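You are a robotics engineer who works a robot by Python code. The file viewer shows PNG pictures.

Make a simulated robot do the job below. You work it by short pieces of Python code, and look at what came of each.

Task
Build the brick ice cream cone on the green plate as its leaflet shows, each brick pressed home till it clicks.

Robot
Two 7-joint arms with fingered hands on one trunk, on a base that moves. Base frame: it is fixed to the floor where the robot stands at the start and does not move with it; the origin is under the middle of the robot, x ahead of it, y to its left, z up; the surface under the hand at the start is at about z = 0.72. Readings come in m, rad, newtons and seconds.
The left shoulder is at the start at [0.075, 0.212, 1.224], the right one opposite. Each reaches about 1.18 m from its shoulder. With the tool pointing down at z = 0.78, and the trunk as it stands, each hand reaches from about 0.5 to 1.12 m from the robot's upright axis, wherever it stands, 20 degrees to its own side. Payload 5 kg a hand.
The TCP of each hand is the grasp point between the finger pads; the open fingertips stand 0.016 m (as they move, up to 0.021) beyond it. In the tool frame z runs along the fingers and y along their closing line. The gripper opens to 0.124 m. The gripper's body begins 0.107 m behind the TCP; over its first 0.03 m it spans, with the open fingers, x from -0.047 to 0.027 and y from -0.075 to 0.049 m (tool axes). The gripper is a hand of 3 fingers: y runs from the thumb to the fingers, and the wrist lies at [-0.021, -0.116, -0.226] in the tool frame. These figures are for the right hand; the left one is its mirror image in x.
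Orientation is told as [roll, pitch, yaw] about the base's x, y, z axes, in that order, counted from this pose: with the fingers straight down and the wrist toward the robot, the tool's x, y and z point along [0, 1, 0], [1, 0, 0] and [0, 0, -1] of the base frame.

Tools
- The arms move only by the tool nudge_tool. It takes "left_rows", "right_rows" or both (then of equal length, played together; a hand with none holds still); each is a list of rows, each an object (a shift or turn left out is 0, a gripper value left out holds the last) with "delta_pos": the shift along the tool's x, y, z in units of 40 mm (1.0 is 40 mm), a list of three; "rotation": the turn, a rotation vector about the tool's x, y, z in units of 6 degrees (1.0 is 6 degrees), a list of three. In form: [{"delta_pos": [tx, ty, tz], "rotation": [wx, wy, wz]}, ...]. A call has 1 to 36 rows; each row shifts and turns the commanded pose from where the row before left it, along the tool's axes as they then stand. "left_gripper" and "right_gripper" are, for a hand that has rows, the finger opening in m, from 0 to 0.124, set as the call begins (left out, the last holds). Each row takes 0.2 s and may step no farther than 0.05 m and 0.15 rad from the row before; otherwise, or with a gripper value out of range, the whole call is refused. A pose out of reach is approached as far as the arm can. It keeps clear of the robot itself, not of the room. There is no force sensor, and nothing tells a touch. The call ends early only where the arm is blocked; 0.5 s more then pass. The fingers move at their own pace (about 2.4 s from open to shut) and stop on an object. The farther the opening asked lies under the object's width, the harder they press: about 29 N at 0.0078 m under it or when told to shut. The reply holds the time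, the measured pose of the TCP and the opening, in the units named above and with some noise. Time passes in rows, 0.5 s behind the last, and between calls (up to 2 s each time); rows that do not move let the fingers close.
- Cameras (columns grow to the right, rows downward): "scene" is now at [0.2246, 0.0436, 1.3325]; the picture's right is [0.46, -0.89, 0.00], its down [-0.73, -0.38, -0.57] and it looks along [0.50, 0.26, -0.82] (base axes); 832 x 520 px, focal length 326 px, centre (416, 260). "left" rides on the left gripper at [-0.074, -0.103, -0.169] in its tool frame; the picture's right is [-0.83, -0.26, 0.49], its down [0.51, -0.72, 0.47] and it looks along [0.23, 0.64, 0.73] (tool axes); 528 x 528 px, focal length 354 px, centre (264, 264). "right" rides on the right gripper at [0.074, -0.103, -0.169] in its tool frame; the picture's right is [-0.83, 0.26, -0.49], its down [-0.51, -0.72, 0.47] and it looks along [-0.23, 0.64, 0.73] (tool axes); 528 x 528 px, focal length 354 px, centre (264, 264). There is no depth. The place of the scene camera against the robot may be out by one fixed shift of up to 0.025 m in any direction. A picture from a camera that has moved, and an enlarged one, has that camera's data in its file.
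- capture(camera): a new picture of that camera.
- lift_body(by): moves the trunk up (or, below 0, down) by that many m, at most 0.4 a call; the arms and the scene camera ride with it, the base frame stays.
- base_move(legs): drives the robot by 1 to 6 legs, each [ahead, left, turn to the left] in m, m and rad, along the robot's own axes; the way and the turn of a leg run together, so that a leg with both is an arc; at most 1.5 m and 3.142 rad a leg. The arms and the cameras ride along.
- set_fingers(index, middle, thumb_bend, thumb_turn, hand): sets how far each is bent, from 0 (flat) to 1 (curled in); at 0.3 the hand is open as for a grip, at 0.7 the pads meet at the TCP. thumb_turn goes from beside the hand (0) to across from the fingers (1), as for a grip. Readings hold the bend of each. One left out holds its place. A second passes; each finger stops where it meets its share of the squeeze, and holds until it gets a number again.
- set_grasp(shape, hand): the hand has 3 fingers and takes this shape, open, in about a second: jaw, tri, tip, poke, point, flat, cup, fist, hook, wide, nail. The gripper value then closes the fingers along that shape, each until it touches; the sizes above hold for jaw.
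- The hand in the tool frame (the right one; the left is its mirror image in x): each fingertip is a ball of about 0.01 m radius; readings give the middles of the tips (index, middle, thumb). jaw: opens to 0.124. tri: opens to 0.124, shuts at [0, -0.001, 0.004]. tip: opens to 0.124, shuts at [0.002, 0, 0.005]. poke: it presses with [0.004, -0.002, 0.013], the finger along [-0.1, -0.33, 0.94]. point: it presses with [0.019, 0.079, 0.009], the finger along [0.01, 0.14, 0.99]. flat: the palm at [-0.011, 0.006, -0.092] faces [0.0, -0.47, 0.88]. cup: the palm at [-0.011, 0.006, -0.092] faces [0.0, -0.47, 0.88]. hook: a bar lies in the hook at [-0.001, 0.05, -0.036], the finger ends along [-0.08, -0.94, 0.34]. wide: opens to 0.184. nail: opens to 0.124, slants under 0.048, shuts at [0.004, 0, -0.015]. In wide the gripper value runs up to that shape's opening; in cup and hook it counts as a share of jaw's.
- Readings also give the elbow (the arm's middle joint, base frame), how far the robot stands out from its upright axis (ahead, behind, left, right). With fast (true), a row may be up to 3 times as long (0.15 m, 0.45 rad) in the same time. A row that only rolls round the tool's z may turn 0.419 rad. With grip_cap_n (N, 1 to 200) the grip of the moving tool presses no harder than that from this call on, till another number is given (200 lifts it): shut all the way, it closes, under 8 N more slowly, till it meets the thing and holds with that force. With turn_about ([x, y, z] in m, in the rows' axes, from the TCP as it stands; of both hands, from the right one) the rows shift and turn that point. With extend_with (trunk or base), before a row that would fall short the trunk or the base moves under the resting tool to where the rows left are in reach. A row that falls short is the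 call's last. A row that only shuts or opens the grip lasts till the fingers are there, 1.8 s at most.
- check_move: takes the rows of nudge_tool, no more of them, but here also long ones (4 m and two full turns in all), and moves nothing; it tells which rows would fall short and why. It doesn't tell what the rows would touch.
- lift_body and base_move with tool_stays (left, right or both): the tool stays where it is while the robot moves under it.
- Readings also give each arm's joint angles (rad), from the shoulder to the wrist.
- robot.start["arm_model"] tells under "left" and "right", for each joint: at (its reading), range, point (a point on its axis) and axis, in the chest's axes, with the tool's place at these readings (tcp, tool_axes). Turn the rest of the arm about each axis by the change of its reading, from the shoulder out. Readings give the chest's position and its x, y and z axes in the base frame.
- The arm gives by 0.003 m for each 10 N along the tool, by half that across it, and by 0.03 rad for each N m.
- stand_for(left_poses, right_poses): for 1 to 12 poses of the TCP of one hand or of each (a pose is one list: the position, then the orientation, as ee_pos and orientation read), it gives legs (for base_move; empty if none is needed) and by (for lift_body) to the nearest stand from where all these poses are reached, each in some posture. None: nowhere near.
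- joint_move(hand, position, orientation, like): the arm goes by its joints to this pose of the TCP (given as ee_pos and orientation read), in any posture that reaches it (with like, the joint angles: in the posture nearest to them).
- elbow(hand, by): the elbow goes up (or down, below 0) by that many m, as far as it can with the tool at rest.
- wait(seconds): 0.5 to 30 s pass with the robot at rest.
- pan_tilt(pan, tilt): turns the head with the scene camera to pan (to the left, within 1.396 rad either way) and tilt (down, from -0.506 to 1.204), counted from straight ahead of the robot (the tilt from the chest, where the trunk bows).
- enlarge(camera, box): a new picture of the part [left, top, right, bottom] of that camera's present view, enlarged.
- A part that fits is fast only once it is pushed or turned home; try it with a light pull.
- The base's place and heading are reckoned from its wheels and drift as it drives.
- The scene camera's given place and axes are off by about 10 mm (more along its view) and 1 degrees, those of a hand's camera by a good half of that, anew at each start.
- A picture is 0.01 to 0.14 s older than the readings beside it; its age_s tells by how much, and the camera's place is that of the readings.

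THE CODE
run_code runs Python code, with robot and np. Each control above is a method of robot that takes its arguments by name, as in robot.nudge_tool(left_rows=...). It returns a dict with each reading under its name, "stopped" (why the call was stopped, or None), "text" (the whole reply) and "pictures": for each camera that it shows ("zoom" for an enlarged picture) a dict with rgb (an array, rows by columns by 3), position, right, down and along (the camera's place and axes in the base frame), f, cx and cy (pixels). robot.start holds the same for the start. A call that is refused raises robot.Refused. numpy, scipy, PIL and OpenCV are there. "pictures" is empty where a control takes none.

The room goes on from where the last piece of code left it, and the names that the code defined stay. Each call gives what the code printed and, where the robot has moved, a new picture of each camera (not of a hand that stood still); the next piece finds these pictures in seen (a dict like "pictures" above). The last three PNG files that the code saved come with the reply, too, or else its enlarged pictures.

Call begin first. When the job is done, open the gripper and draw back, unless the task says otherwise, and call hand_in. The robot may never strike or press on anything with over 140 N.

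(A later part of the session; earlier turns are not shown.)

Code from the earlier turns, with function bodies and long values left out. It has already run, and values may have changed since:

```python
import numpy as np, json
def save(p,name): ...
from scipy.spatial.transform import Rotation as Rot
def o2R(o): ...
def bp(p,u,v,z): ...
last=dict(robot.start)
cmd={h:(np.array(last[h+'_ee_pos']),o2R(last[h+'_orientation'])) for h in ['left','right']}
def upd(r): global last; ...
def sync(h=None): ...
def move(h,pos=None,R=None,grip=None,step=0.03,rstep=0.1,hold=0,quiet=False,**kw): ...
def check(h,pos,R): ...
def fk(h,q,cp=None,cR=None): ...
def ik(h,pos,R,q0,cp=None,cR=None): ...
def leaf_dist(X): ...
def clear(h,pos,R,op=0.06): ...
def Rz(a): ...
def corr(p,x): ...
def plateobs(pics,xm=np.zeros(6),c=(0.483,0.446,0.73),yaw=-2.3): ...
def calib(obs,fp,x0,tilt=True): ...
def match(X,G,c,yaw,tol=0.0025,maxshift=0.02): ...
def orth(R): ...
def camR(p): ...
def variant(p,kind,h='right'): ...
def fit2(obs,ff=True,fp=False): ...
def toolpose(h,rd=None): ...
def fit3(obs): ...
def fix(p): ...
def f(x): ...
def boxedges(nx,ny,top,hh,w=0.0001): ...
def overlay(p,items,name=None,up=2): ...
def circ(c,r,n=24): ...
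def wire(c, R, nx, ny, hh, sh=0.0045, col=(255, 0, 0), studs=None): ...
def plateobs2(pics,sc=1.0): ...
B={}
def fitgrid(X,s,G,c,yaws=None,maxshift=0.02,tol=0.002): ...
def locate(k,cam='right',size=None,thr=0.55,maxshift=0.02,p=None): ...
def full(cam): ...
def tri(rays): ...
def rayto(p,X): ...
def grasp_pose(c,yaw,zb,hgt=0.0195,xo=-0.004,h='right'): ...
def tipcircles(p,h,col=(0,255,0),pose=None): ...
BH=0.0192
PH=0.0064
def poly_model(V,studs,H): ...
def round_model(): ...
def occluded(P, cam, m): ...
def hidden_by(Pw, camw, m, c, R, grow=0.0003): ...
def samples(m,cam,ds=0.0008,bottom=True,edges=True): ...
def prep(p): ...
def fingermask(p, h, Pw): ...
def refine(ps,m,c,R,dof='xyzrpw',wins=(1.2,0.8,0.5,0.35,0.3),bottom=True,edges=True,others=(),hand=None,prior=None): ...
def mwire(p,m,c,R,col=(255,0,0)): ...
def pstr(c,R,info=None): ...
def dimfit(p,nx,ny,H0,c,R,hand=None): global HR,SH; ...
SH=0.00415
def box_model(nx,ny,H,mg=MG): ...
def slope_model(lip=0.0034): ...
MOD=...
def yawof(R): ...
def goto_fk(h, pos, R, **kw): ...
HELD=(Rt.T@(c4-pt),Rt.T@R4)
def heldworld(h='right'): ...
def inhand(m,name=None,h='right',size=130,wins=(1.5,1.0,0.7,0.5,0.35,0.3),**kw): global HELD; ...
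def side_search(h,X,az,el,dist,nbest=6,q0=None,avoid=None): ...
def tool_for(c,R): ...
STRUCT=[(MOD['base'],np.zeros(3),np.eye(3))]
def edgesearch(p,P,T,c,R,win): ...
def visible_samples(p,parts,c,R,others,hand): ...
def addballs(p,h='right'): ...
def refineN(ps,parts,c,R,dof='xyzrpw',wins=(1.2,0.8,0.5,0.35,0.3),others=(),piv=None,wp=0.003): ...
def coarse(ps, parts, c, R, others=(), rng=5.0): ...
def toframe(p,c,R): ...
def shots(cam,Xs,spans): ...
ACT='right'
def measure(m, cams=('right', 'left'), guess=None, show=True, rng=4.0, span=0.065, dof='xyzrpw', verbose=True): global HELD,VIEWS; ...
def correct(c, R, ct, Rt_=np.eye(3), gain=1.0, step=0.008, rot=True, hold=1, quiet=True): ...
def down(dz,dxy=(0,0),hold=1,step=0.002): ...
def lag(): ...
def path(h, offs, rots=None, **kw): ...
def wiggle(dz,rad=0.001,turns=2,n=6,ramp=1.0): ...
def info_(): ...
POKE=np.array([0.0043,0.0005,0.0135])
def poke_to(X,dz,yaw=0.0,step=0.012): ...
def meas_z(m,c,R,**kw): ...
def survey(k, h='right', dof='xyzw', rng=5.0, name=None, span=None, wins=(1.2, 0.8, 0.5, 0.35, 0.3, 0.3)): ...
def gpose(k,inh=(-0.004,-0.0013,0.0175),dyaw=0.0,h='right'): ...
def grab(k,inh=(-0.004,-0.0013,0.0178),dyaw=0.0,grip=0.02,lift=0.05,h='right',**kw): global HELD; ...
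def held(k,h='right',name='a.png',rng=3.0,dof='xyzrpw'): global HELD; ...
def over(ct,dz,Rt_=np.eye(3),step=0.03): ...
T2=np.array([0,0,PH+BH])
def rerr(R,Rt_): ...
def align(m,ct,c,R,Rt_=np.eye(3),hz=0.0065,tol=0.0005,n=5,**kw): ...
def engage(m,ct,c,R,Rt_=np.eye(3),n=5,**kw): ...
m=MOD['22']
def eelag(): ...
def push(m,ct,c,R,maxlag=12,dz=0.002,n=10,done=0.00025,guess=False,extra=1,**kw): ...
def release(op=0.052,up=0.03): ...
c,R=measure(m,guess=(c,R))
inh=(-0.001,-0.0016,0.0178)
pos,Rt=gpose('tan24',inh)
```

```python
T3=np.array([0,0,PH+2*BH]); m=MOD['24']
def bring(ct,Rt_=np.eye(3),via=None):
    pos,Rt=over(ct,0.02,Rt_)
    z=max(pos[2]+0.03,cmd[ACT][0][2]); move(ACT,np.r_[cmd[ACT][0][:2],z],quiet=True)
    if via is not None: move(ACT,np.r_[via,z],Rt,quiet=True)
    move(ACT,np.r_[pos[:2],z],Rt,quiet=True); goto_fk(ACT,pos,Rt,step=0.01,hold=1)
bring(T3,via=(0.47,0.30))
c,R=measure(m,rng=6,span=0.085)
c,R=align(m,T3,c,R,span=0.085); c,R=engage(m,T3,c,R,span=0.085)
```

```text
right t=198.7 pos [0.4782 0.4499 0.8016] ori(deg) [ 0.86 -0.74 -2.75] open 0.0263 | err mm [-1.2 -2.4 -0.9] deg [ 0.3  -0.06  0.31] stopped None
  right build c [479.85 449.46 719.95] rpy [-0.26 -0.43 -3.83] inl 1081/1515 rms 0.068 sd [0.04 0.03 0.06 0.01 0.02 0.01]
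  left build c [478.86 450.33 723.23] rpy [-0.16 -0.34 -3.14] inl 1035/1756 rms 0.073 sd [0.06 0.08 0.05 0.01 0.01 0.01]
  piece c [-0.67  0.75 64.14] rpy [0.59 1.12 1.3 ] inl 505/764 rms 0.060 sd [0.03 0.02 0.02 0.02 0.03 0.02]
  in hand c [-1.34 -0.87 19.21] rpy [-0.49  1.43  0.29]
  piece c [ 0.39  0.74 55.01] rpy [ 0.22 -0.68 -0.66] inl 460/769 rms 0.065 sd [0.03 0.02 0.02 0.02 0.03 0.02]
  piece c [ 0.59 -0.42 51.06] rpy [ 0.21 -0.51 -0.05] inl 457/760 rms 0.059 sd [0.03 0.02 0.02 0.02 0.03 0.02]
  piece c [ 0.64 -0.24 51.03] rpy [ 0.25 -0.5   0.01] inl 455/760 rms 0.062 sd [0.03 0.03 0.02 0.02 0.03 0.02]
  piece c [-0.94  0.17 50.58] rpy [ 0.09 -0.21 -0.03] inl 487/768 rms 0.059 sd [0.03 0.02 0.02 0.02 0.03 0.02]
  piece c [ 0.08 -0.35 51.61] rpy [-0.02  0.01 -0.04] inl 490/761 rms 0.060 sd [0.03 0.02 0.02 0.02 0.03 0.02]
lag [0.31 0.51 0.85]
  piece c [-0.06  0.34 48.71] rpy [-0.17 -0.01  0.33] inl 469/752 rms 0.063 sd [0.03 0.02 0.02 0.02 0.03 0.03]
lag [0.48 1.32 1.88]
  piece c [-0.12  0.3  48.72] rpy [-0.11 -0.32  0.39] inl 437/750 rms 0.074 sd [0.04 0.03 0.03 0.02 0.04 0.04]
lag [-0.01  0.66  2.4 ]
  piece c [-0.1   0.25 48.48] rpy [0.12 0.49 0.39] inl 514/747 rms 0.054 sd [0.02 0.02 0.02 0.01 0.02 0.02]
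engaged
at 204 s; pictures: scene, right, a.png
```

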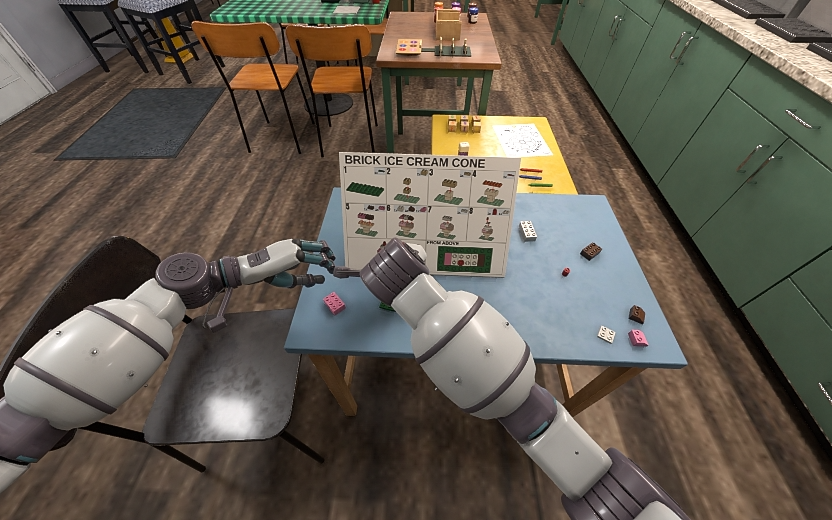

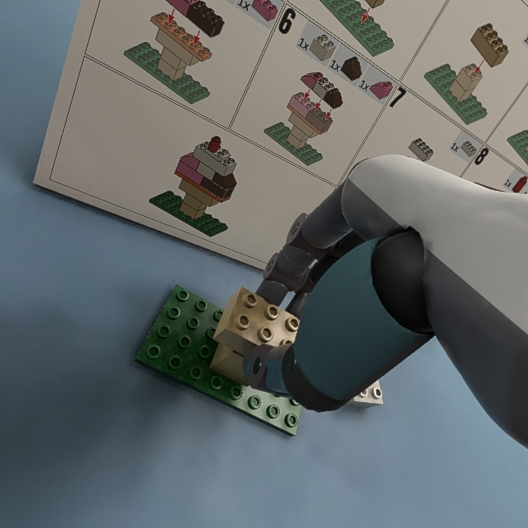

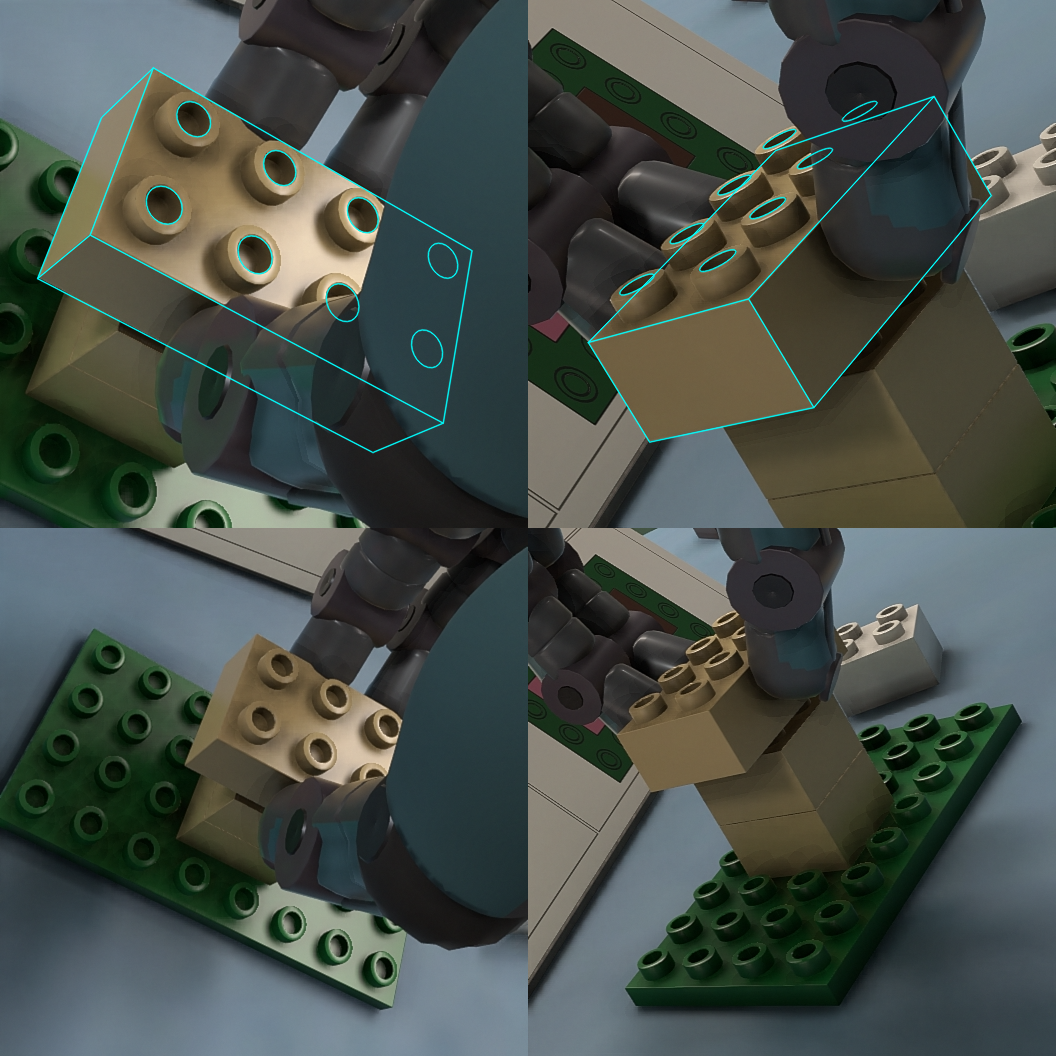

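```python
c,R=push(m,T3,c,R,maxlag=12,span=0.085,done=0.0004,extra=2)
```

```text
piece c [-0.2   0.28 48.42] rpy [-0.47  0.53  0.02] inl 367/734 rms 0.062 sd [0.03 0.02 0.03 0.02 0.04 0.02]
     proud 3.62  eelag 4.1  held z 18.52 
  piece c [-0.21  0.28 48.1 ] rpy [-1.08  0.19  0.27] inl 468/735 rms 0.064 sd [0.03 0.02 0.03 0.02 0.03 0.03]
     proud 3.30  eelag 5.4  held z 18.20 
  piece c [-0.17  0.11 45.58] rpy [-0.87  0.29  0.19] inl 518/733 rms 0.059 sd [0.03 0.02 0.02 0.02 0.03 0.02]
     proud 0.78  eelag 4.7  held z 18.17 
  piece c [-0.09  0.1  45.49] rpy [-0.88  0.11  0.17] inl 503/734 rms 0.064 sd [0.03 0.02 0.03 0.02 0.03 0.02]
     proud 0.69  eelag 6.5  held z 18.08 
  piece c [-0.15  0.15 45.23] rpy [0.03 0.09 0.2 ] inl 508/733 rms 0.058 sd [0.03 0.02 0.02 0.02 0.03 0.02]
     proud 0.43  eelag 7.2  held z 17.84 
  piece c [-0.05  0.15 45.08] rpy [0.03 0.16 0.2 ] inl 547/748 rms 0.056 sd [0.02 0.02 0.02 0.02 0.02 0.02]
     proud 0.28  eelag 9.0  held z 17.80 
  piece c [-0.15  0.26 45.29] rpy [0.02 0.19 0.2 ] inl 453/754 rms 0.061 sd [0.03 0.02 0.02 0.02 0.03 0.02]
     proud 0.49  eelag 10.8  held z 17.51 
  piece c [-0.14  0.16 45.2 ] rpy [0.02 0.11 0.17] inl 556/746 rms 0.057 sd [0.03 0.02 0.02 0.02 0.02 0.02]
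     proud 0.40  eelag 12.3  held z 17.30 
lag limit
at 210 s; pictures: scene, right, a.png
```

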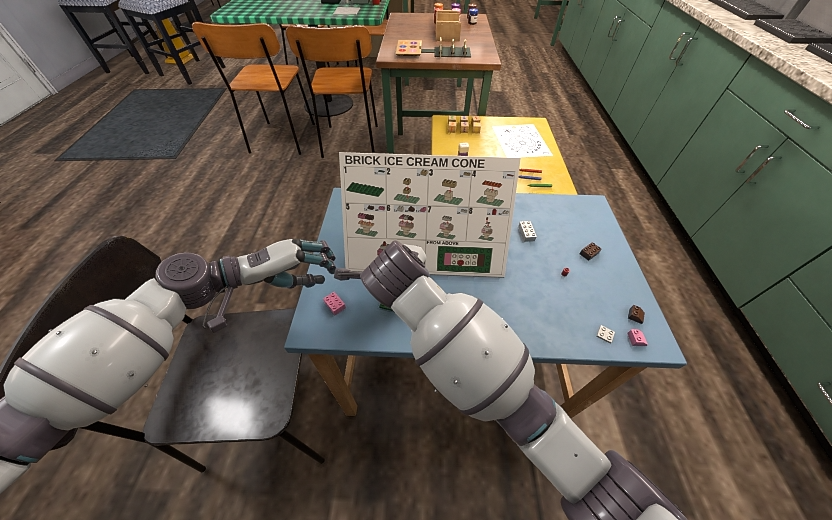

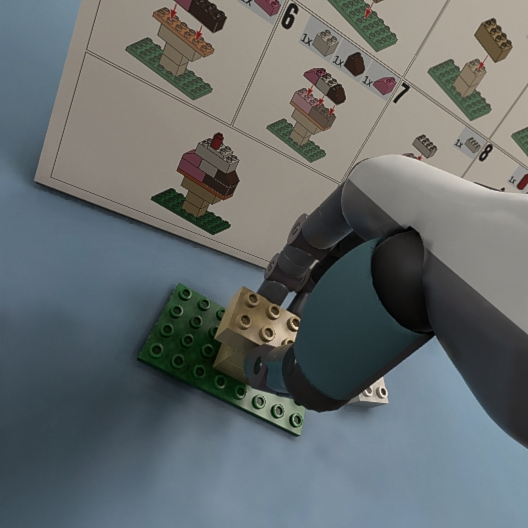

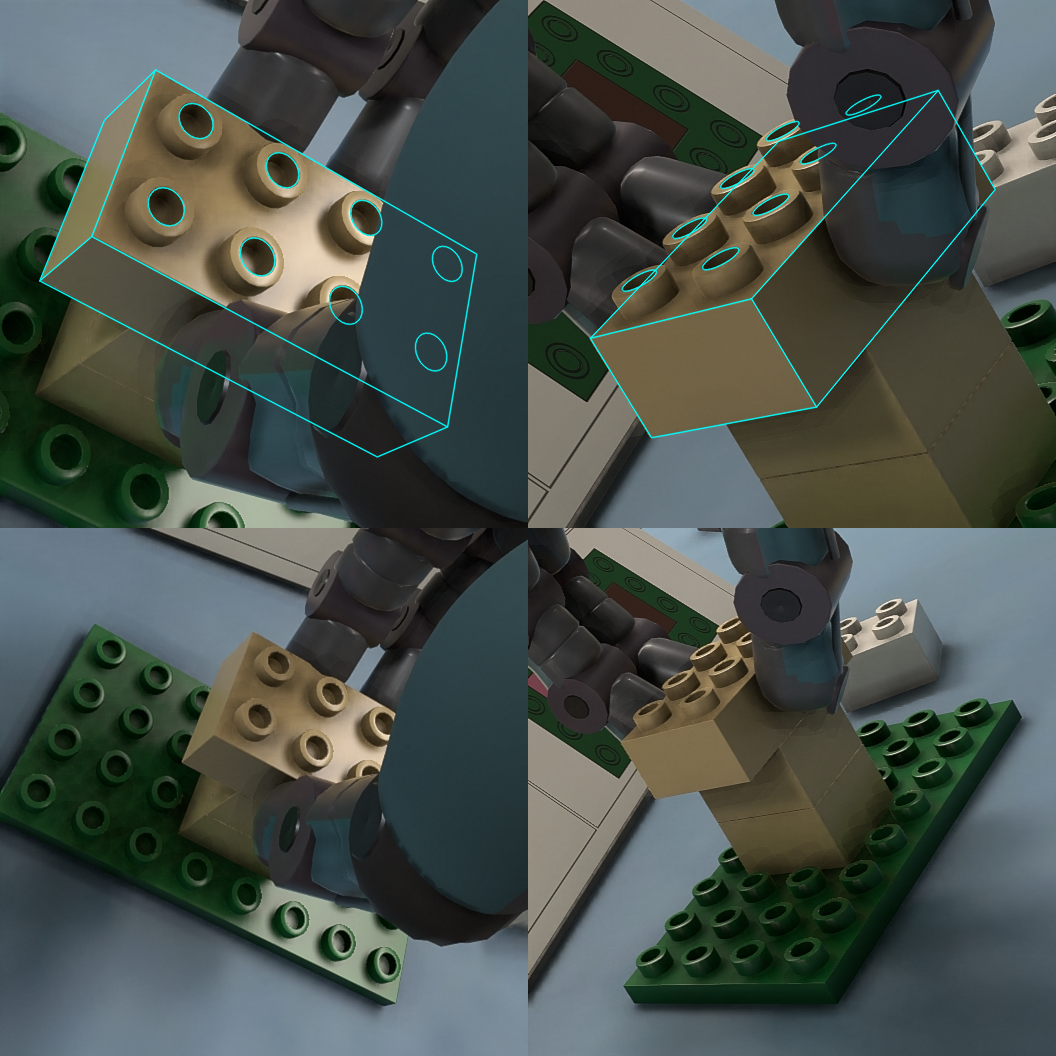

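```python
release()
c,R=measure(m,guess=(c,R),span=0.085); save(VIEWS[1][1],'b.png')
GAP=0.0001
T1=np.array([0,0,PH+GAP]); T2=T1+[0,0,BH+GAP]; T3=T2+[0,0,BH+GAP]; T4=T3+[0,0,BH+GAP]
STRUCT[1:]=[(MOD['22'],T1,np.eye(3)),(MOD['22'],T2,np.eye(3)),(MOD['24'],T3,np.eye(3))]
```

```text
right build c [480.71 449.32 719.49] rpy [-0.14 -0.5  -4.02] inl 928/1312 rms 0.071 sd [0.05 0.06 0.12 0.03 0.02 0.01]
  left build c [480.29 447.85 721.79] rpy [-0.38 -0.42 -3.69] inl 1001/1596 rms 0.074 sd [0.08 0.11 0.06 0.01 0.01 0.01]
  piece c [-0.06  0.39 45.34] rpy [ 0.02 -0.29  0.08] inl 520/982 rms 0.065 sd [0.03 0.02 0.02 0.02 0.03 0.03]
at 214 s; pictures: scene, right, a.png, b.png
```

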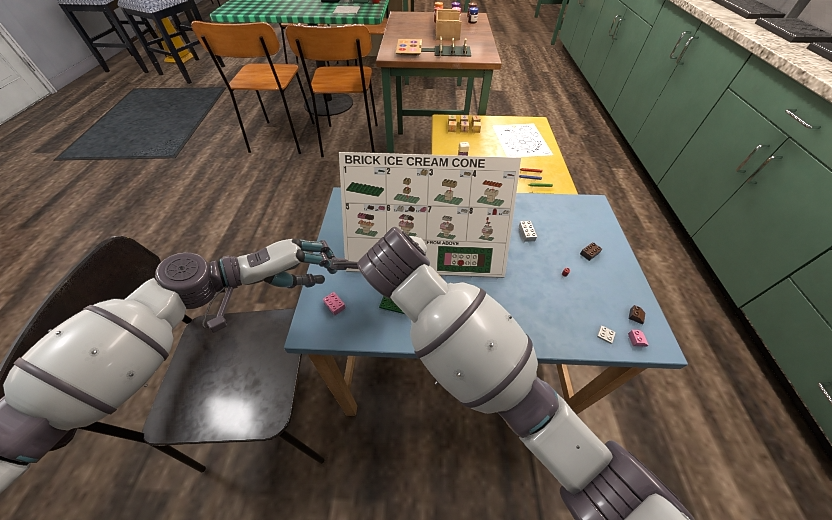

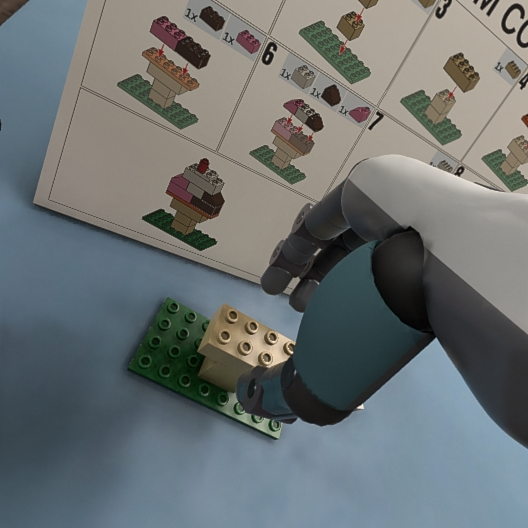

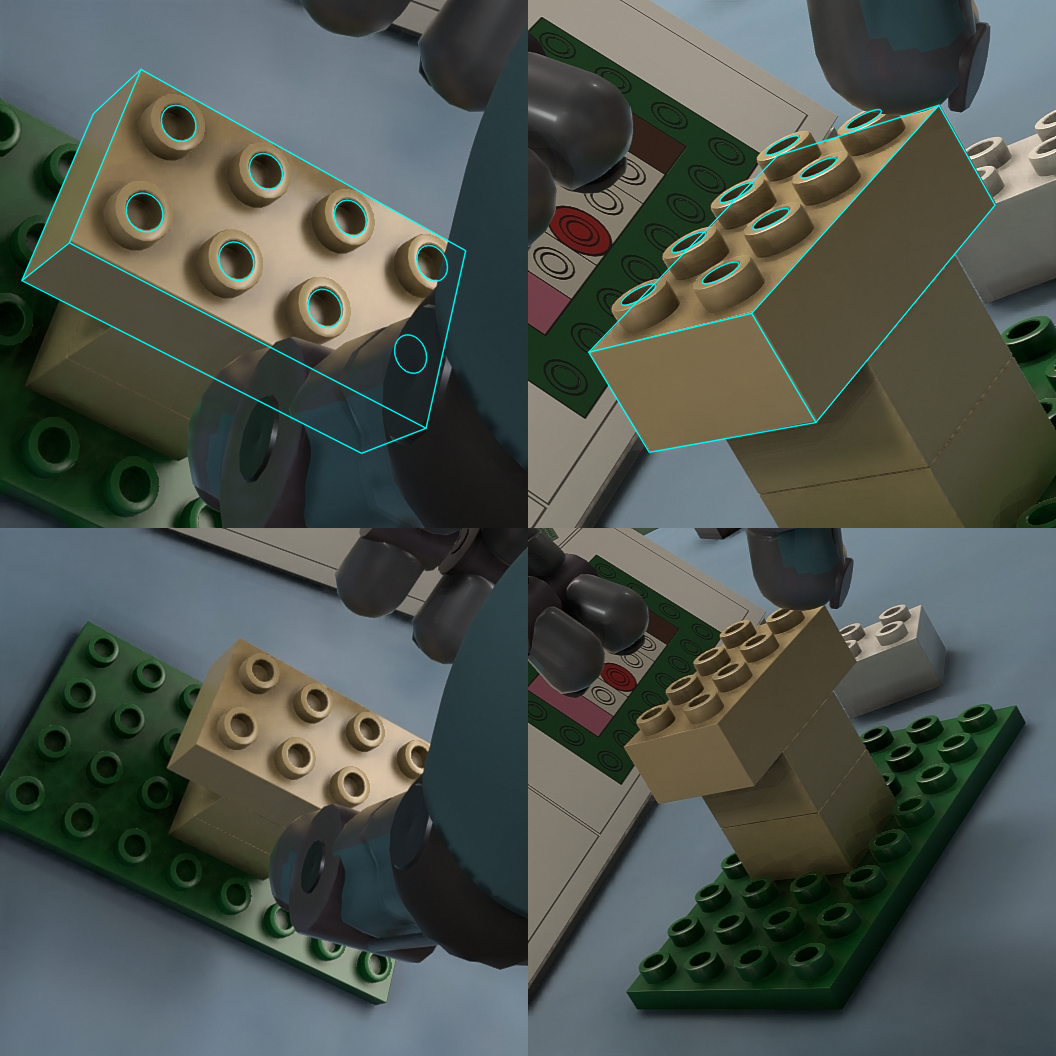

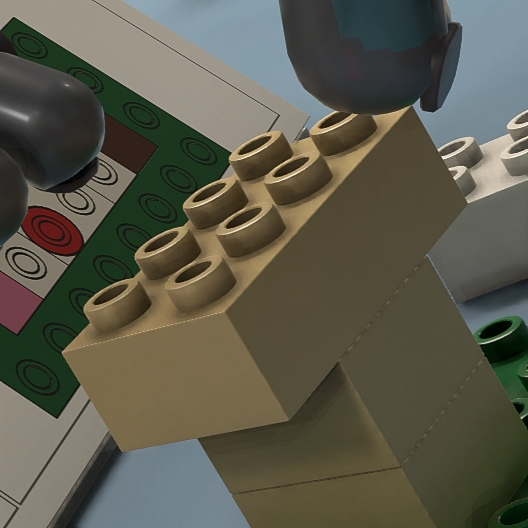

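```python
down(-0.04,step=0.02)
move('right',[0.50,0.12,0.88],[0,0,15],quiet=True)
LB=np.array([0.606,0.215,0.72]); LA=LB+0.428*np.array([-0.14,0.99,0])
def arm_clear(h,q):
    p,R,J=fk(h,q); pts=[(J[5]+(J[3]-J[5])*t,r) for t,r in[(0,0.06),(0.15,0.055),(0.3,0.075),(0.45,0.075),(0.6,0.06),(0.8,0.055),(1,0.07)]]
    C=np.array([a for a,_ in pts]); r=np.array([a for _,a in pts]); return (leaf_dist(C)-r).min(),(C[:,2]-r).min()
B['orange']['pose']=(np.array([0.867,0.3014,0.719]),Rz(np.radians(17.3)))
oc,oR=B['orange']['pose']; X=oc+oR@np.array([0,-0.032,0.008]); print(X)
q0=np.array([1.133,0.4,-0.62,0.974,0.8,-1.2,-0.5]); res=[]
for ya in range(20,91,10):
  for pi in (0,-10,-20,-30):
    for ro in (0,10,20,30):
        R=Rz(np.radians(ya))@o2R(np.radians([ro,pi,0])); pos=X-R@POKE
        cl,zm=clear('right',pos,R,0.0)
        if cl<0.04: continue
        q,e,mg=ik('right',pos,R,q0); ac,az=arm_clear('right',q)
        if e<0.05: res.append((min(cl,ac),ro,pi,ya,cl,ac,az,mg,q[3]))
for r_ in sorted(res,reverse=True)[:25]: print(np.round(r_,3))
```

```text
[0.876516   0.27084765 0.727     ]
at 218 s; pictures: scene, right
```

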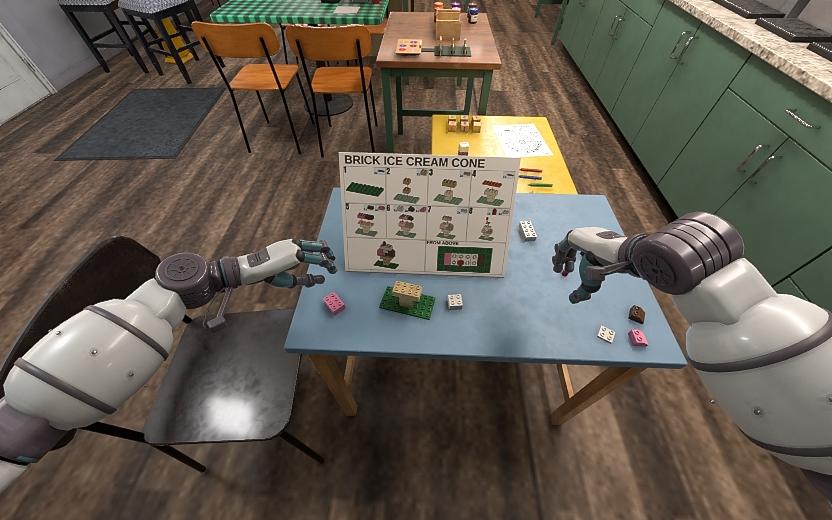

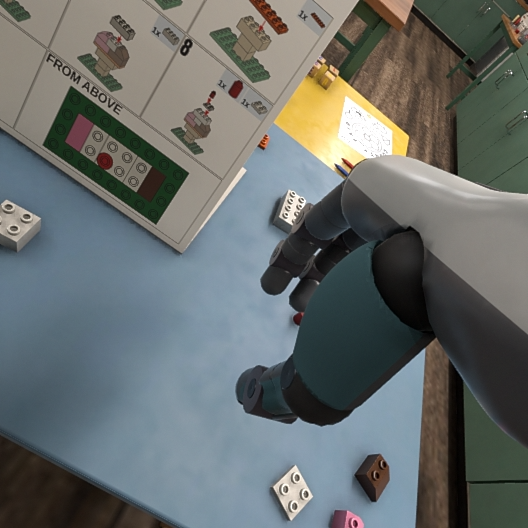

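```python
cpN=np.array(last['chest position']); cRN=orth(np.array(last['chest axes']).T)
def arm_clear(h,q,cp=None):
    p,R,J=fk(h,q,cp); pts=[(J[5]+(J[3]-J[5])*t,r) for t,r in[(0,0.06),(0.15,0.055),(0.3,0.075),(0.45,0.075),(0.6,0.06),(0.8,0.055),(1,0.07)]]
    C=np.array([a for a,_ in pts]); r=np.array([a for _,a in pts]); return (leaf_dist(C)-r).min(),(C[:,2]-r).min()
for db in [(0.12,-0.15),(0.15,-0.3)]:
  res=[]; cp=cpN+[db[0],db[1],0]
  for ya in range(30,91,15):
    for pi in (0,-15,-30):
      for ro in (0,15,30):
        R=Rz(np.radians(ya))@o2R(np.radians([ro,pi,0])); pos=X-R@POKE
        cl,zm=clear('right',pos,R,0.0)
        if cl<0.04: continue
        q,e,mg=ik('right',pos,R,q0,cp); ac,az=arm_clear('right',q,cp)
        if e<0.05: res.append((min(cl,ac),ro,pi,ya,cl,ac,az,mg,q[3]))
  print(db)
  for r_ in sorted(res,reverse=True)[:14]: print(np.round(r_,3))
# direct grip with the hand leaning to the right about the closing line
for ro in (0,20,30,40,50):
    R=Rz(np.radians(17.3))@o2R(np.radians([ro,0,0])); pos=oc+[0,0,0.005]; q,e,mg=ik('right',pos,R,q0,cp)
    print(ro,np.round(clear('right',pos,R,0.04),3),round(e,2),round(mg,2),np.round(arm_clear('right',q,cp),3))
```

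```text
(0.12, -0.15)
[  0.06    0.    -30.     60.      0.06    0.122   0.816   0.477   0.745]
[  0.059  30.    -30.     30.      0.059   0.134   0.777   0.447   0.693]
[  0.057  15.    -30.     45.      0.057   0.13    0.803   0.464   0.713]
[ 0.052 30.     0.    30.     0.052  0.097  0.861  0.34   0.375]
[  0.051  30.    -15.     30.      0.051   0.127   0.825   0.478   0.651]
(0.15, -0.3)
[  0.06    0.    -30.     60.      0.06    0.122   0.816   0.362   0.698]
[  0.059  30.    -30.     30.      0.059   0.14    0.777   0.34    0.665]
[  0.057  15.    -30.     45.      0.057   0.131   0.803   0.356   0.676]
[  0.051  30.    -15.     30.      0.051   0.129   0.824   0.34    0.603]
0 [-0.047  0.709] 0.0 0.15 [-0.037  0.889]
20 [0.009 0.704] 0.0 0.27 [0.019 0.869]
30 [0.025 0.702] 0.0 0.29 [0.056 0.849]
40 [0.036 0.7  ] 0.0 0.27 [0.09  0.823]
50 [0.058 0.698] 0.23 0.14 [0.108 0.794]
at 218 s; pictures: none, as the robot has not moved
```

```python
LEFTVIEW=(cmd['left'][0].copy(),cmd['left'][1].copy())
move('left',[0.36,0.70,0.92],[0,-30,-30],quiet=True); move('left',[0.27,0.72,1.05],[0,-30,-10]); print(last['left_elbow'])
move('right',[0.50,0.12,0.95],[0,-15,30])
upd(robot.set_grasp(shape='poke',hand='right'))
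r=upd(robot.base_move(legs=[[0.12,-0.15,0]])); print(r['stopped'])
r=upd(robot.lift_body(by=-0.08)); upd(robot.wait(seconds=1)); sync(); print(last['text'])
```

```text
left t=221.7 pos [0.2905 0.7188 1.0193] ori(deg) [ -0.23 -30.14 -14.9 ] open 0.0209 | err mm [ 20.5  -1.2 -30.7] deg [-0.22 -0.09 -5.01] stopped None
[-0.3388, 0.8929, 1.0886]
right t=222.9 pos [0.5011 0.1183 0.9498] ori(deg) [ -0.   -15.24  30.14] open 0.0522 | err mm [ 1.1 -1.7 -0.2] deg [ 0.12 -0.21  0.14] stopped None
None
time: 229.6
left_ee_pos: [0.3986, 0.5677, 0.8912]
left_orientation: [-0.037, -0.419, -0.248]
left_opening: 0.0209
left_shape: jaw
left_bend: [0.64, 0.64, 0.63, 1.0]
left_fingertips: [[-0.0082, 0.0202, 0.0048], [0.0142, 0.0198, 0.0035], [-0.0002, -0.0215, 0.0048]]
left_joint angles: [-0.532, 0.787, 0.777, 2.51, 1.035, -0.585, 0.045]
left_elbow: [-0.2153, 0.7411, 1.0315]
right_ee_pos: [0.623, -0.0331, 0.8684]
right_orientation: [0.0, -0.264, 0.519]
right_opening: 0.0
right_shape: poke
right_bend: [0.7, 0.93, 1.0, 1.0]
right_fingertips: [[0.0045, 0.0022, 0.0038], [-0.0125, -0.004, -0.0558], [0.0082, -0.0032, -0.0502]]
right_joint angles: [0.768, 0.89, -0.377, 2.208, 0.784, -1.028, 0.264]
right_elbow: [0.1562, -0.4061, 0.9269]
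trunk travel left (down, up): [-0.412, 0.151]
robot x, y, heading: [-0.0303, 0.1703, 0.0]
stands out: [0.707, 0.266, 0.658, 0.672]
chest position: [0.0266, 0.1719, 1.2287]
chest axes: [[0.8765, -0.0013, -0.4813], [0.0014, 1.0, 0.0], [0.4813, -0.0007, 0.8765]]
head pan, tilt: [0.202, 0.901]
at 230 s; pictures: scene, right, left
```

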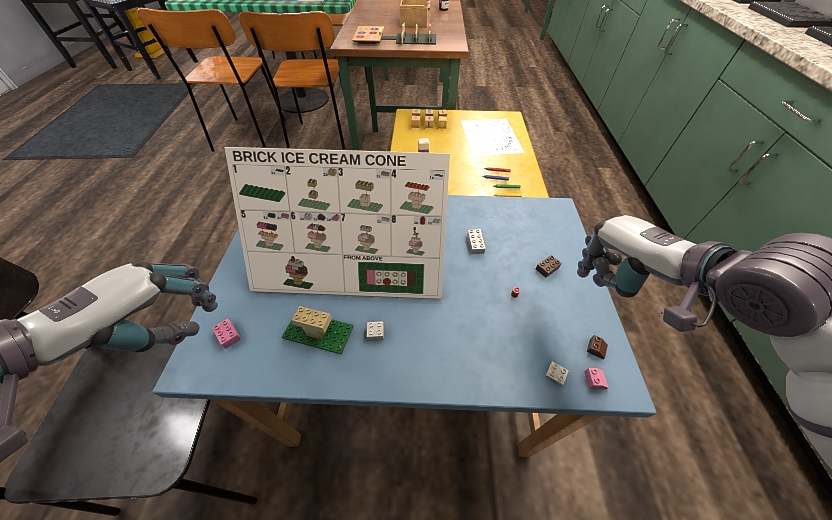

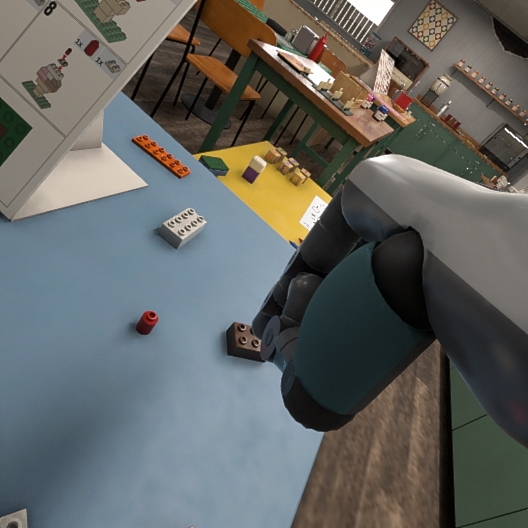

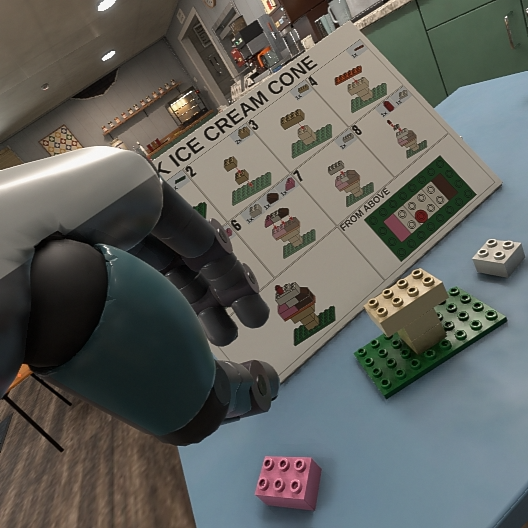

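```python
P3=full('right')
print('br',bp(P3,10,220,0.722).round(4),'foot',bp(P3,147,185,0.721).round(4))
survey('orange',dof='xyw',rng=10,name='a.png')
B['white24']['pose']=(np.array([0.783,0.1563,0.719]),Rz(np.radians(-74.9))); survey('white24',dof='xyw',rng=10,name='b.png')
oc,oR=B['orange']['pose']; X=oc+oR@np.array([0,-0.032,0.008]); print(X)
q0=np.array(last['right_joint angles']); res=[]
for ya in range(30,91,10):
    for pi in (0,-10,-20):
      for ro in (0,10,20,30):
        R=Rz(np.radians(ya))@o2R(np.radians([ro,pi,0])); pos=X-R@POKE
        cl,zm=clear('right',pos,R,0.0)
        if cl<0.045: continue
        q,e,mg=ik('right',pos,R,np.array([1.133,0.4,-0.62,0.974,0.8,-1.2,-0.5])); ac,az=arm_clear('right',q)
        if e<0.05: res.append((min(cl,ac),ro,pi,ya,cl,ac,az,mg,q[3]))
for r_ in sorted(res,reverse=True)[:30]: print(np.round(r_,3))
```

```text
br [0.6116 0.2175 0.722 ] foot [0.8016 0.247  0.721 ]
orange c [866.56 297.88 724.48] rpy [ 0.    0.   17.21] inl 277/658 rms 0.071 sd [0.03 0.03 0.02]
white24 c [782.98 152.8  724.3 ] rpy [  0.     0.   -74.96] inl 368/543 rms 0.073 sd [0.04 0.02 0.01]
[0.87603066 0.26730851 0.73247869]
[  0.109   0.    -20.     90.      0.122   0.109   0.857   0.346   0.381]
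[  0.108  30.    -20.     50.      0.108   0.14    0.815   0.431   0.598]
[  0.102   0.    -20.     80.      0.102   0.121   0.854   0.469   0.727]
[  0.102  20.    -20.     60.      0.102   0.128   0.836   0.413   0.618]
[  0.1    10.    -20.     70.      0.1     0.122   0.85    0.435   0.666]
[  0.095  30.    -10.     50.      0.095   0.124   0.844   0.407   0.509]
[ 0.087 30.     0.    50.     0.087  0.098  0.867  0.185  0.22 ]
[  0.085  20.    -10.     60.      0.085   0.11    0.865   0.411   0.538]
[ 8.40e-02  0.00e+00 -1.00e+01  9.00e+01  1.02e-01  8.40e-02  8.88e-01
  3.60e-01  4.54e-01]
[  0.082  30.    -20.     40.      0.082   0.144   0.81    0.515   0.869]
[  0.078  10.    -10.     70.      0.078   0.098   0.879   0.415   0.619]
[ 7.80e-02  0.00e+00 -1.00e+01  8.00e+01  7.80e-02  9.40e-02  8.81e-01
  4.44e-01  7.20e-01]
[  0.076  20.    -20.     50.      0.076   0.135   0.828   0.512   0.87 ]
[  0.074   0.    -20.     70.      0.074   0.123   0.845   0.524   0.928]
[  0.073  30.    -10.     40.      0.073   0.129   0.838   0.483   0.8  ]
[  0.073  10.    -20.     60.      0.073   0.13    0.841   0.53    0.891]
[ 0.071 20.     0.    60.     0.071  0.08   0.888  0.275  0.31 ]
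[ 0.069 30.     0.    40.     0.069  0.114  0.867  0.462  0.668]
[  0.063  20.    -10.     50.      0.063   0.116   0.857   0.476   0.797]
[5.90e-02 1.00e+01 0.00e+00 7.00e+01 5.90e-02 6.60e-02 9.03e-01 3.55e-01
 4.92e-01]
[ 5.50e-02  1.00e+01 -1.00e+01  6.00e+01  5.50e-02  1.08e-01  8.71e-01
  5.07e-01  8.31e-01]
[  0.055  30.    -20.     30.      0.055   0.134   0.802   0.557   1.053]
[ 0.054 20.     0.    50.     0.054  0.095  0.887  0.451  0.657]
[5.40e-02 0.00e+00 0.00e+00 8.00e+01 5.40e-02 6.50e-02 9.09e-01 4.31e-01
 6.63e-01]
[5.40e-02 0.00e+00 0.00e+00 9.00e+01 7.40e-02 5.40e-02 9.12e-01 3.44e-01
 4.44e-01]
[ 5.30e-02  0.00e+00 -1.00e+01  7.00e+01  5.30e-02  9.80e-02  8.75e-01
  5.11e-01  8.91e-01]
[ 0.052 30.     0.    30.     0.052  0.118  0.856  0.519  0.878]
[  0.05   30.    -10.     30.      0.05    0.128   0.83    0.55    0.99 ]
[  0.049  20.    -20.     40.      0.049   0.124   0.818   0.545   1.045]
[ 4.500e-02  0.000e+00 -2.000e+01  6.000e+01  4.500e-02  1.020e-01
  8.360e-01  5.720e-01  1.076e+00]
at 230 s; pictures: a.png, b.png
```

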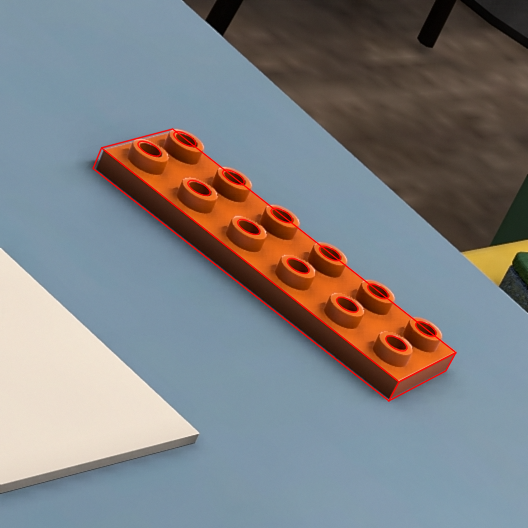

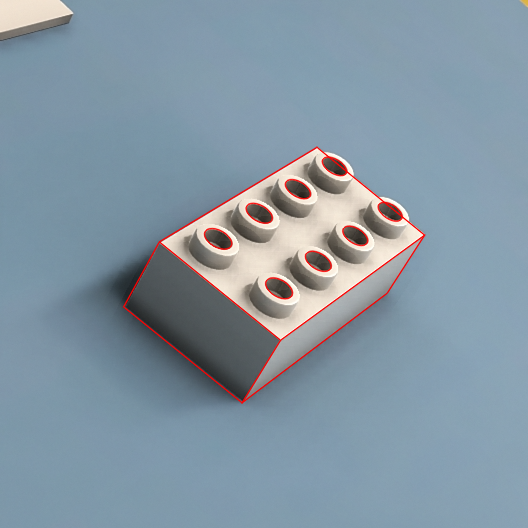

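```python
LB=np.array([0.610,0.213,0.72]); LA=LB+0.43*np.array([-0.14,0.99,0])
Rp=Rz(np.radians(70))@o2R(np.radians([10,-10,0]))
def pathclear(h,wps,op=0.0):
    p0,Ra=cmd[h]; q=np.array(last[h+'_joint angles'])
    for p1,Rb in wps:
        rv=Rot.from_matrix(Ra.T@Rb).as_rotvec(); w=[9,9,9,9]
        for t in np.linspace(0.2,1,5):
            p=p0+(np.array(p1)-p0)*t; R=Ra@Rot.from_rotvec(rv*t).as_matrix(); cl,zm=clear(h,p,R,op); q,e,mg=ik(h,p,R,q)
            w=np.minimum(w,[cl,arm_clear(h,q)[0],-e,mg])
        print(np.round(p1,3),'hand %.3f arm %.3f ikerr %.2f mg %.2f'%(w[0],w[1],-w[2],w[3])); p0,Ra=np.array(p1),Rb
X[2]=0.728
wps=[(np.array([0.84,0.05,0.83]),Rp),(X-Rp@POKE+[0,0,0.035],Rp)]
pathclear('right',wps)
print(check('right',*wps[0]))
move('right',*wps[0]); print(check('right',*wps[1]))
move('right',*wps[1],step=0.02,hold=1); print(last['right_joint angles'],last['right_elbow'])
survey('orange',dof='xyzw',rng=8,name='a.png')
```

```text
[0.84 0.05 0.83] hand 0.166 arm 0.300 ikerr 0.00 mg 0.48
[0.881 0.263 0.775] hand 0.066 arm 0.104 ikerr 0.00 mg 0.47
every row is in reach
right fingertips at the last pose, as now bent (base frame): [[0.835, 0.054, 0.828], [0.856, 0.03, 0.882], [0.834, 0.038, 0.88]]
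right t=232.3 pos [0.8385 0.0514 0.8296] ori(deg) [  9.85 -10.31  69.96] open 0.0 | err mm [-1.5  1.4 -0.4] deg [ 0.25 -0.24 -0.07] stopped None
every row is in reach
right fingertips at the last pose, as now bent (base frame): [[0.877, 0.267, 0.773], [0.897, 0.243, 0.828], [0.876, 0.251, 0.826]]
right t=235.7 pos [0.8816 0.2665 0.7754] ori(deg) [  9.97 -10.2   69.96] open 0.0 | err mm [0.3 4.  0.1] deg [ 0.18 -0.1  -0.05] stopped None
[1.539, 0.066, -0.747, 0.705, 1.412, -1.169, -0.939] [0.4671, -0.0497, 0.997]
orange c [867.35 301.68 720.28] rpy [ 0.   0.  16.8] inl 507/721 rms 0.079 sd [0.06 0.11 0.16 0.01]
at 236 s; pictures: scene, right, a.png
```

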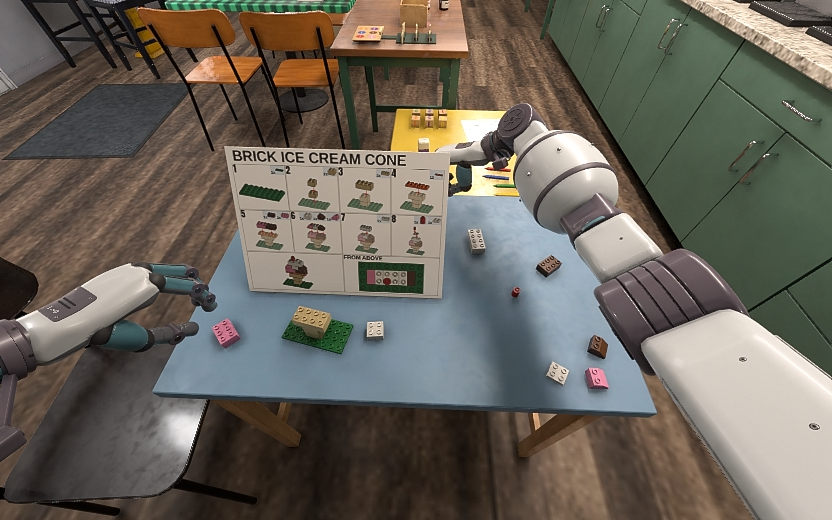

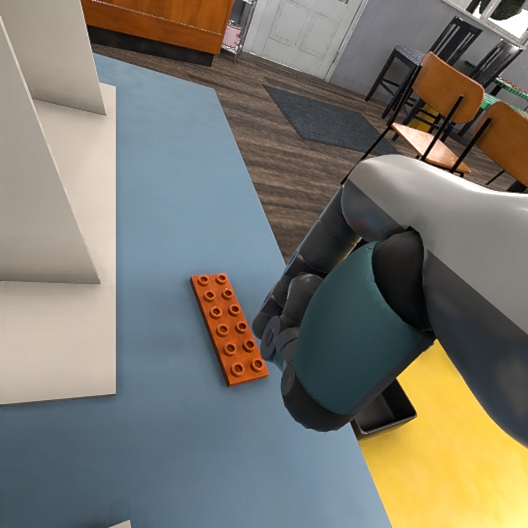

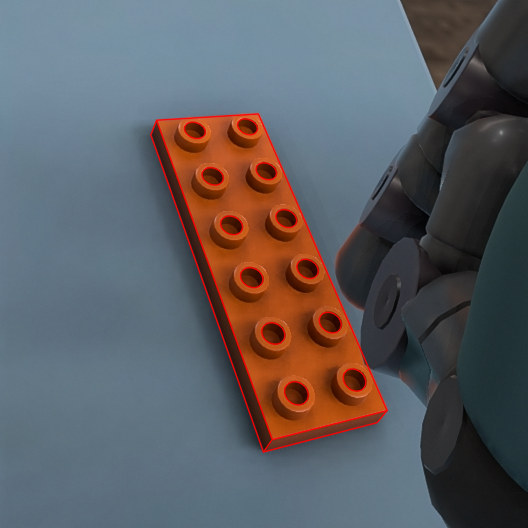

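```python
BALL=np.array([0.0045,0.0008,0.0038])
oc,oR=B['orange']['pose']; X=oc+oR@np.array([0,-0.032,PH+SH+0.0095])
goto_fk('right',X-Rp@BALL+[0,0,0.004],Rp,step=0.008,hold=1)
oc,oR=survey('orange',dof='xyzw',rng=4); X=oc+oR@np.array([0,-0.032,PH+SH+0.0095])
goto_fk('right',X-Rp@BALL,Rp,step=0.003,hold=1); l0=lag()[2]; print(lag())
for i in range(5):
    move('right',cmd['right'][0]-[0,0,0.0012],hold=1,quiet=True); print(lag(),eelag())
    if lag()[2]-l0>1.8: break
oc,oR=survey('orange',dof='xyzw',rng=3,name='b.png')
move('right',cmd['right'][0]+[0.004,-0.03,0],step=0.005,hold=1); print(lag())
B['orange']['pose']=(oc+[0.004,-0.029,0],oR); oc,oR=survey('orange',dof='xyzw',rng=5,name='a.png')
```

```text
right t=236.9 pos [0.8794 0.2662 0.7476] ori(deg) [10.03 -9.8  69.96] open 0.0 | err mm [-2.2  1.   0.6] deg [0.08 0.02 0.  ] stopped None
orange c [867.95 300.99 719.5 ] rpy [ 0.    0.   16.88] inl 395/651 rms 0.088 sd [0.07 0.11 0.14 0.02]
right t=237.5 pos [0.8806 0.269  0.7427] ori(deg) [ 9.91 -9.8  69.96] open 0.0 | err mm [-1.7  1.5  0.5] deg [-0.15 -0.16 -0.03] stopped None
[-0.56  0.19  0.91]
[-1.26 -0.21 -1.08] 0.39093612195106875
[-1.5   0.64 -0.76] 0.09093612195110179
[-1.31 -0.08 -0.  ] 0.7909361219510247
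[-1.68  0.77  0.46] 2.0909361219511036
[-2.47  2.4   2.65] 3.1909361219509824
orange c [865.51 302.85 719.01] rpy [ 0.   0.  17.4] inl 368/644 rms 0.088 sd [0.08 0.14 0.17 0.02]
right t=242.6 pos [0.886  0.2396 0.7383] ori(deg) [ 9.97 -9.8  70.07] open 0.0 | err mm [-0.3  2.1  2.1] deg [-0.13 -0.1   0.09] stopped None
[-2.07  1.76  2.32]
orange c [869.11 273.66 719.41] rpy [ 0.    0.   17.29] inl 347/638 rms 0.070 sd [0.06 0.1  0.12 0.01]
at 243 s; pictures: scene, right, b.png, a.png
```

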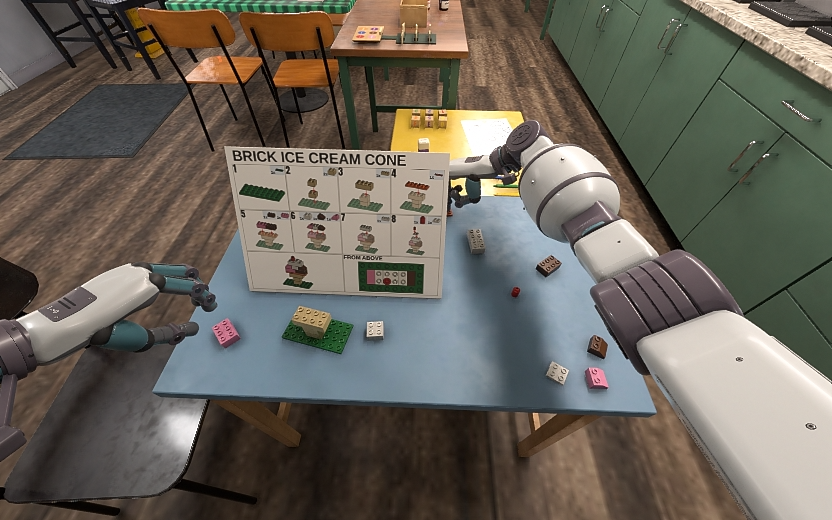

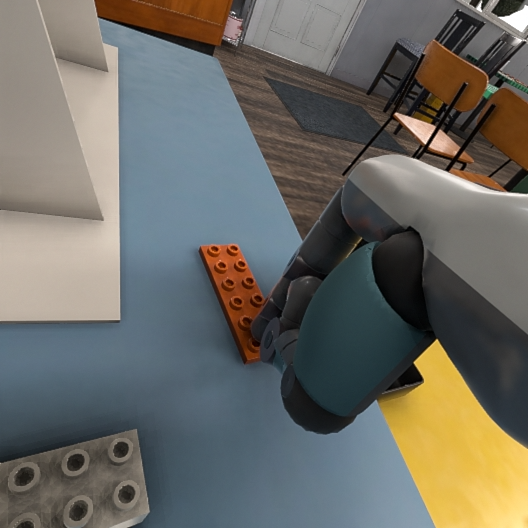

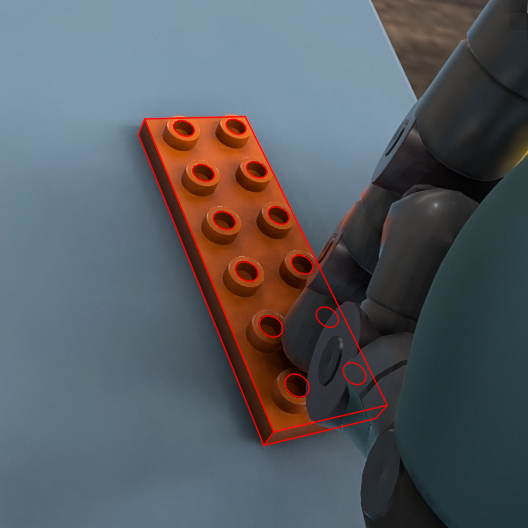

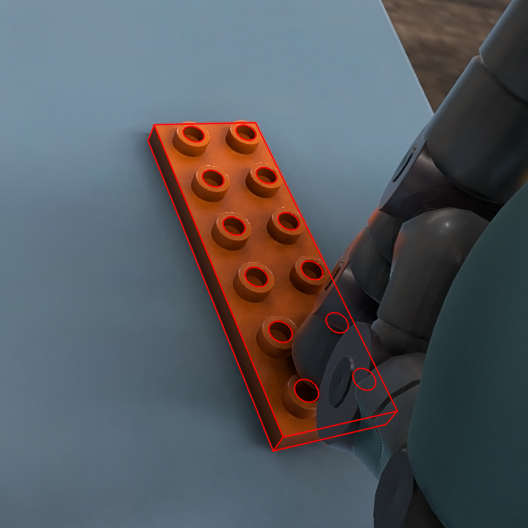

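```python
for d in ([0.008,-0.07,0],[0.0,-0.07,0],[-0.005,-0.07,0]):
    oc,oR=B['orange']['pose']
    move('right',cmd['right'][0]+d,step=0.008,hold=1); print(lag())
    B['orange']['pose']=(oc+d,oR); oc,oR=survey('orange',dof='xyzw',rng=5,name='a.png')
move('right',cmd['right'][0]+[0,0,0.03],step=0.006,hold=1)
oc,oR=survey('orange',dof='xyzw',rng=5,name='a.png')
```

```text
right t=245.1 pos [0.8926 0.1703 0.7398] ori(deg) [ 9.91 -9.91 70.07] open 0.0 | err mm [-1.7  2.8  3.6] deg [-0.04 -0.2   0.08] stopped None
[-2.24  1.87  3.72]
orange c [874.31 201.48 720.78] rpy [ 0.    0.   20.68] inl 369/635 rms 0.068 sd [0.05 0.09 0.11 0.01]
right t=247.3 pos [0.8941 0.0995 0.7374] ori(deg) [ 9.91 -9.8  70.07] open 0.0 | err mm [-0.2  2.   1.2] deg [-0.15 -0.16  0.08] stopped None
[-3.08  2.09  0.47]
orange c [870.72 127.46 718.47] rpy [ 0.    0.   21.55] inl 378/632 rms 0.075 sd [0.05 0.09 0.12 0.02]
right t=249.4 pos [0.8891 0.0292 0.7384] ori(deg) [ 9.91 -9.8  70.07] open 0.0 | err mm [-0.2  1.7  2.2] deg [-0.15 -0.16  0.08] stopped None
[-0.89  2.74  1.81]
orange c [867.71  58.04 720.  ] rpy [ 0.    0.   22.04] inl 377/632 rms 0.073 sd [0.06 0.09 0.12 0.01]
right t=250.9 pos [0.8894 0.0307 0.7664] ori(deg) [ 10.08 -10.08  69.96] open 0.0 | err mm [0.1 3.2 0.2] deg [ 0.18 -0.1  -0.  ] stopped None
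orange c [867.02  55.82 720.14] rpy [ 0.    0.   21.76] inl 475/723 rms 0.070 sd [0.04 0.06 0.1  0.01]
at 251 s; pictures: scene, right, a.png
```

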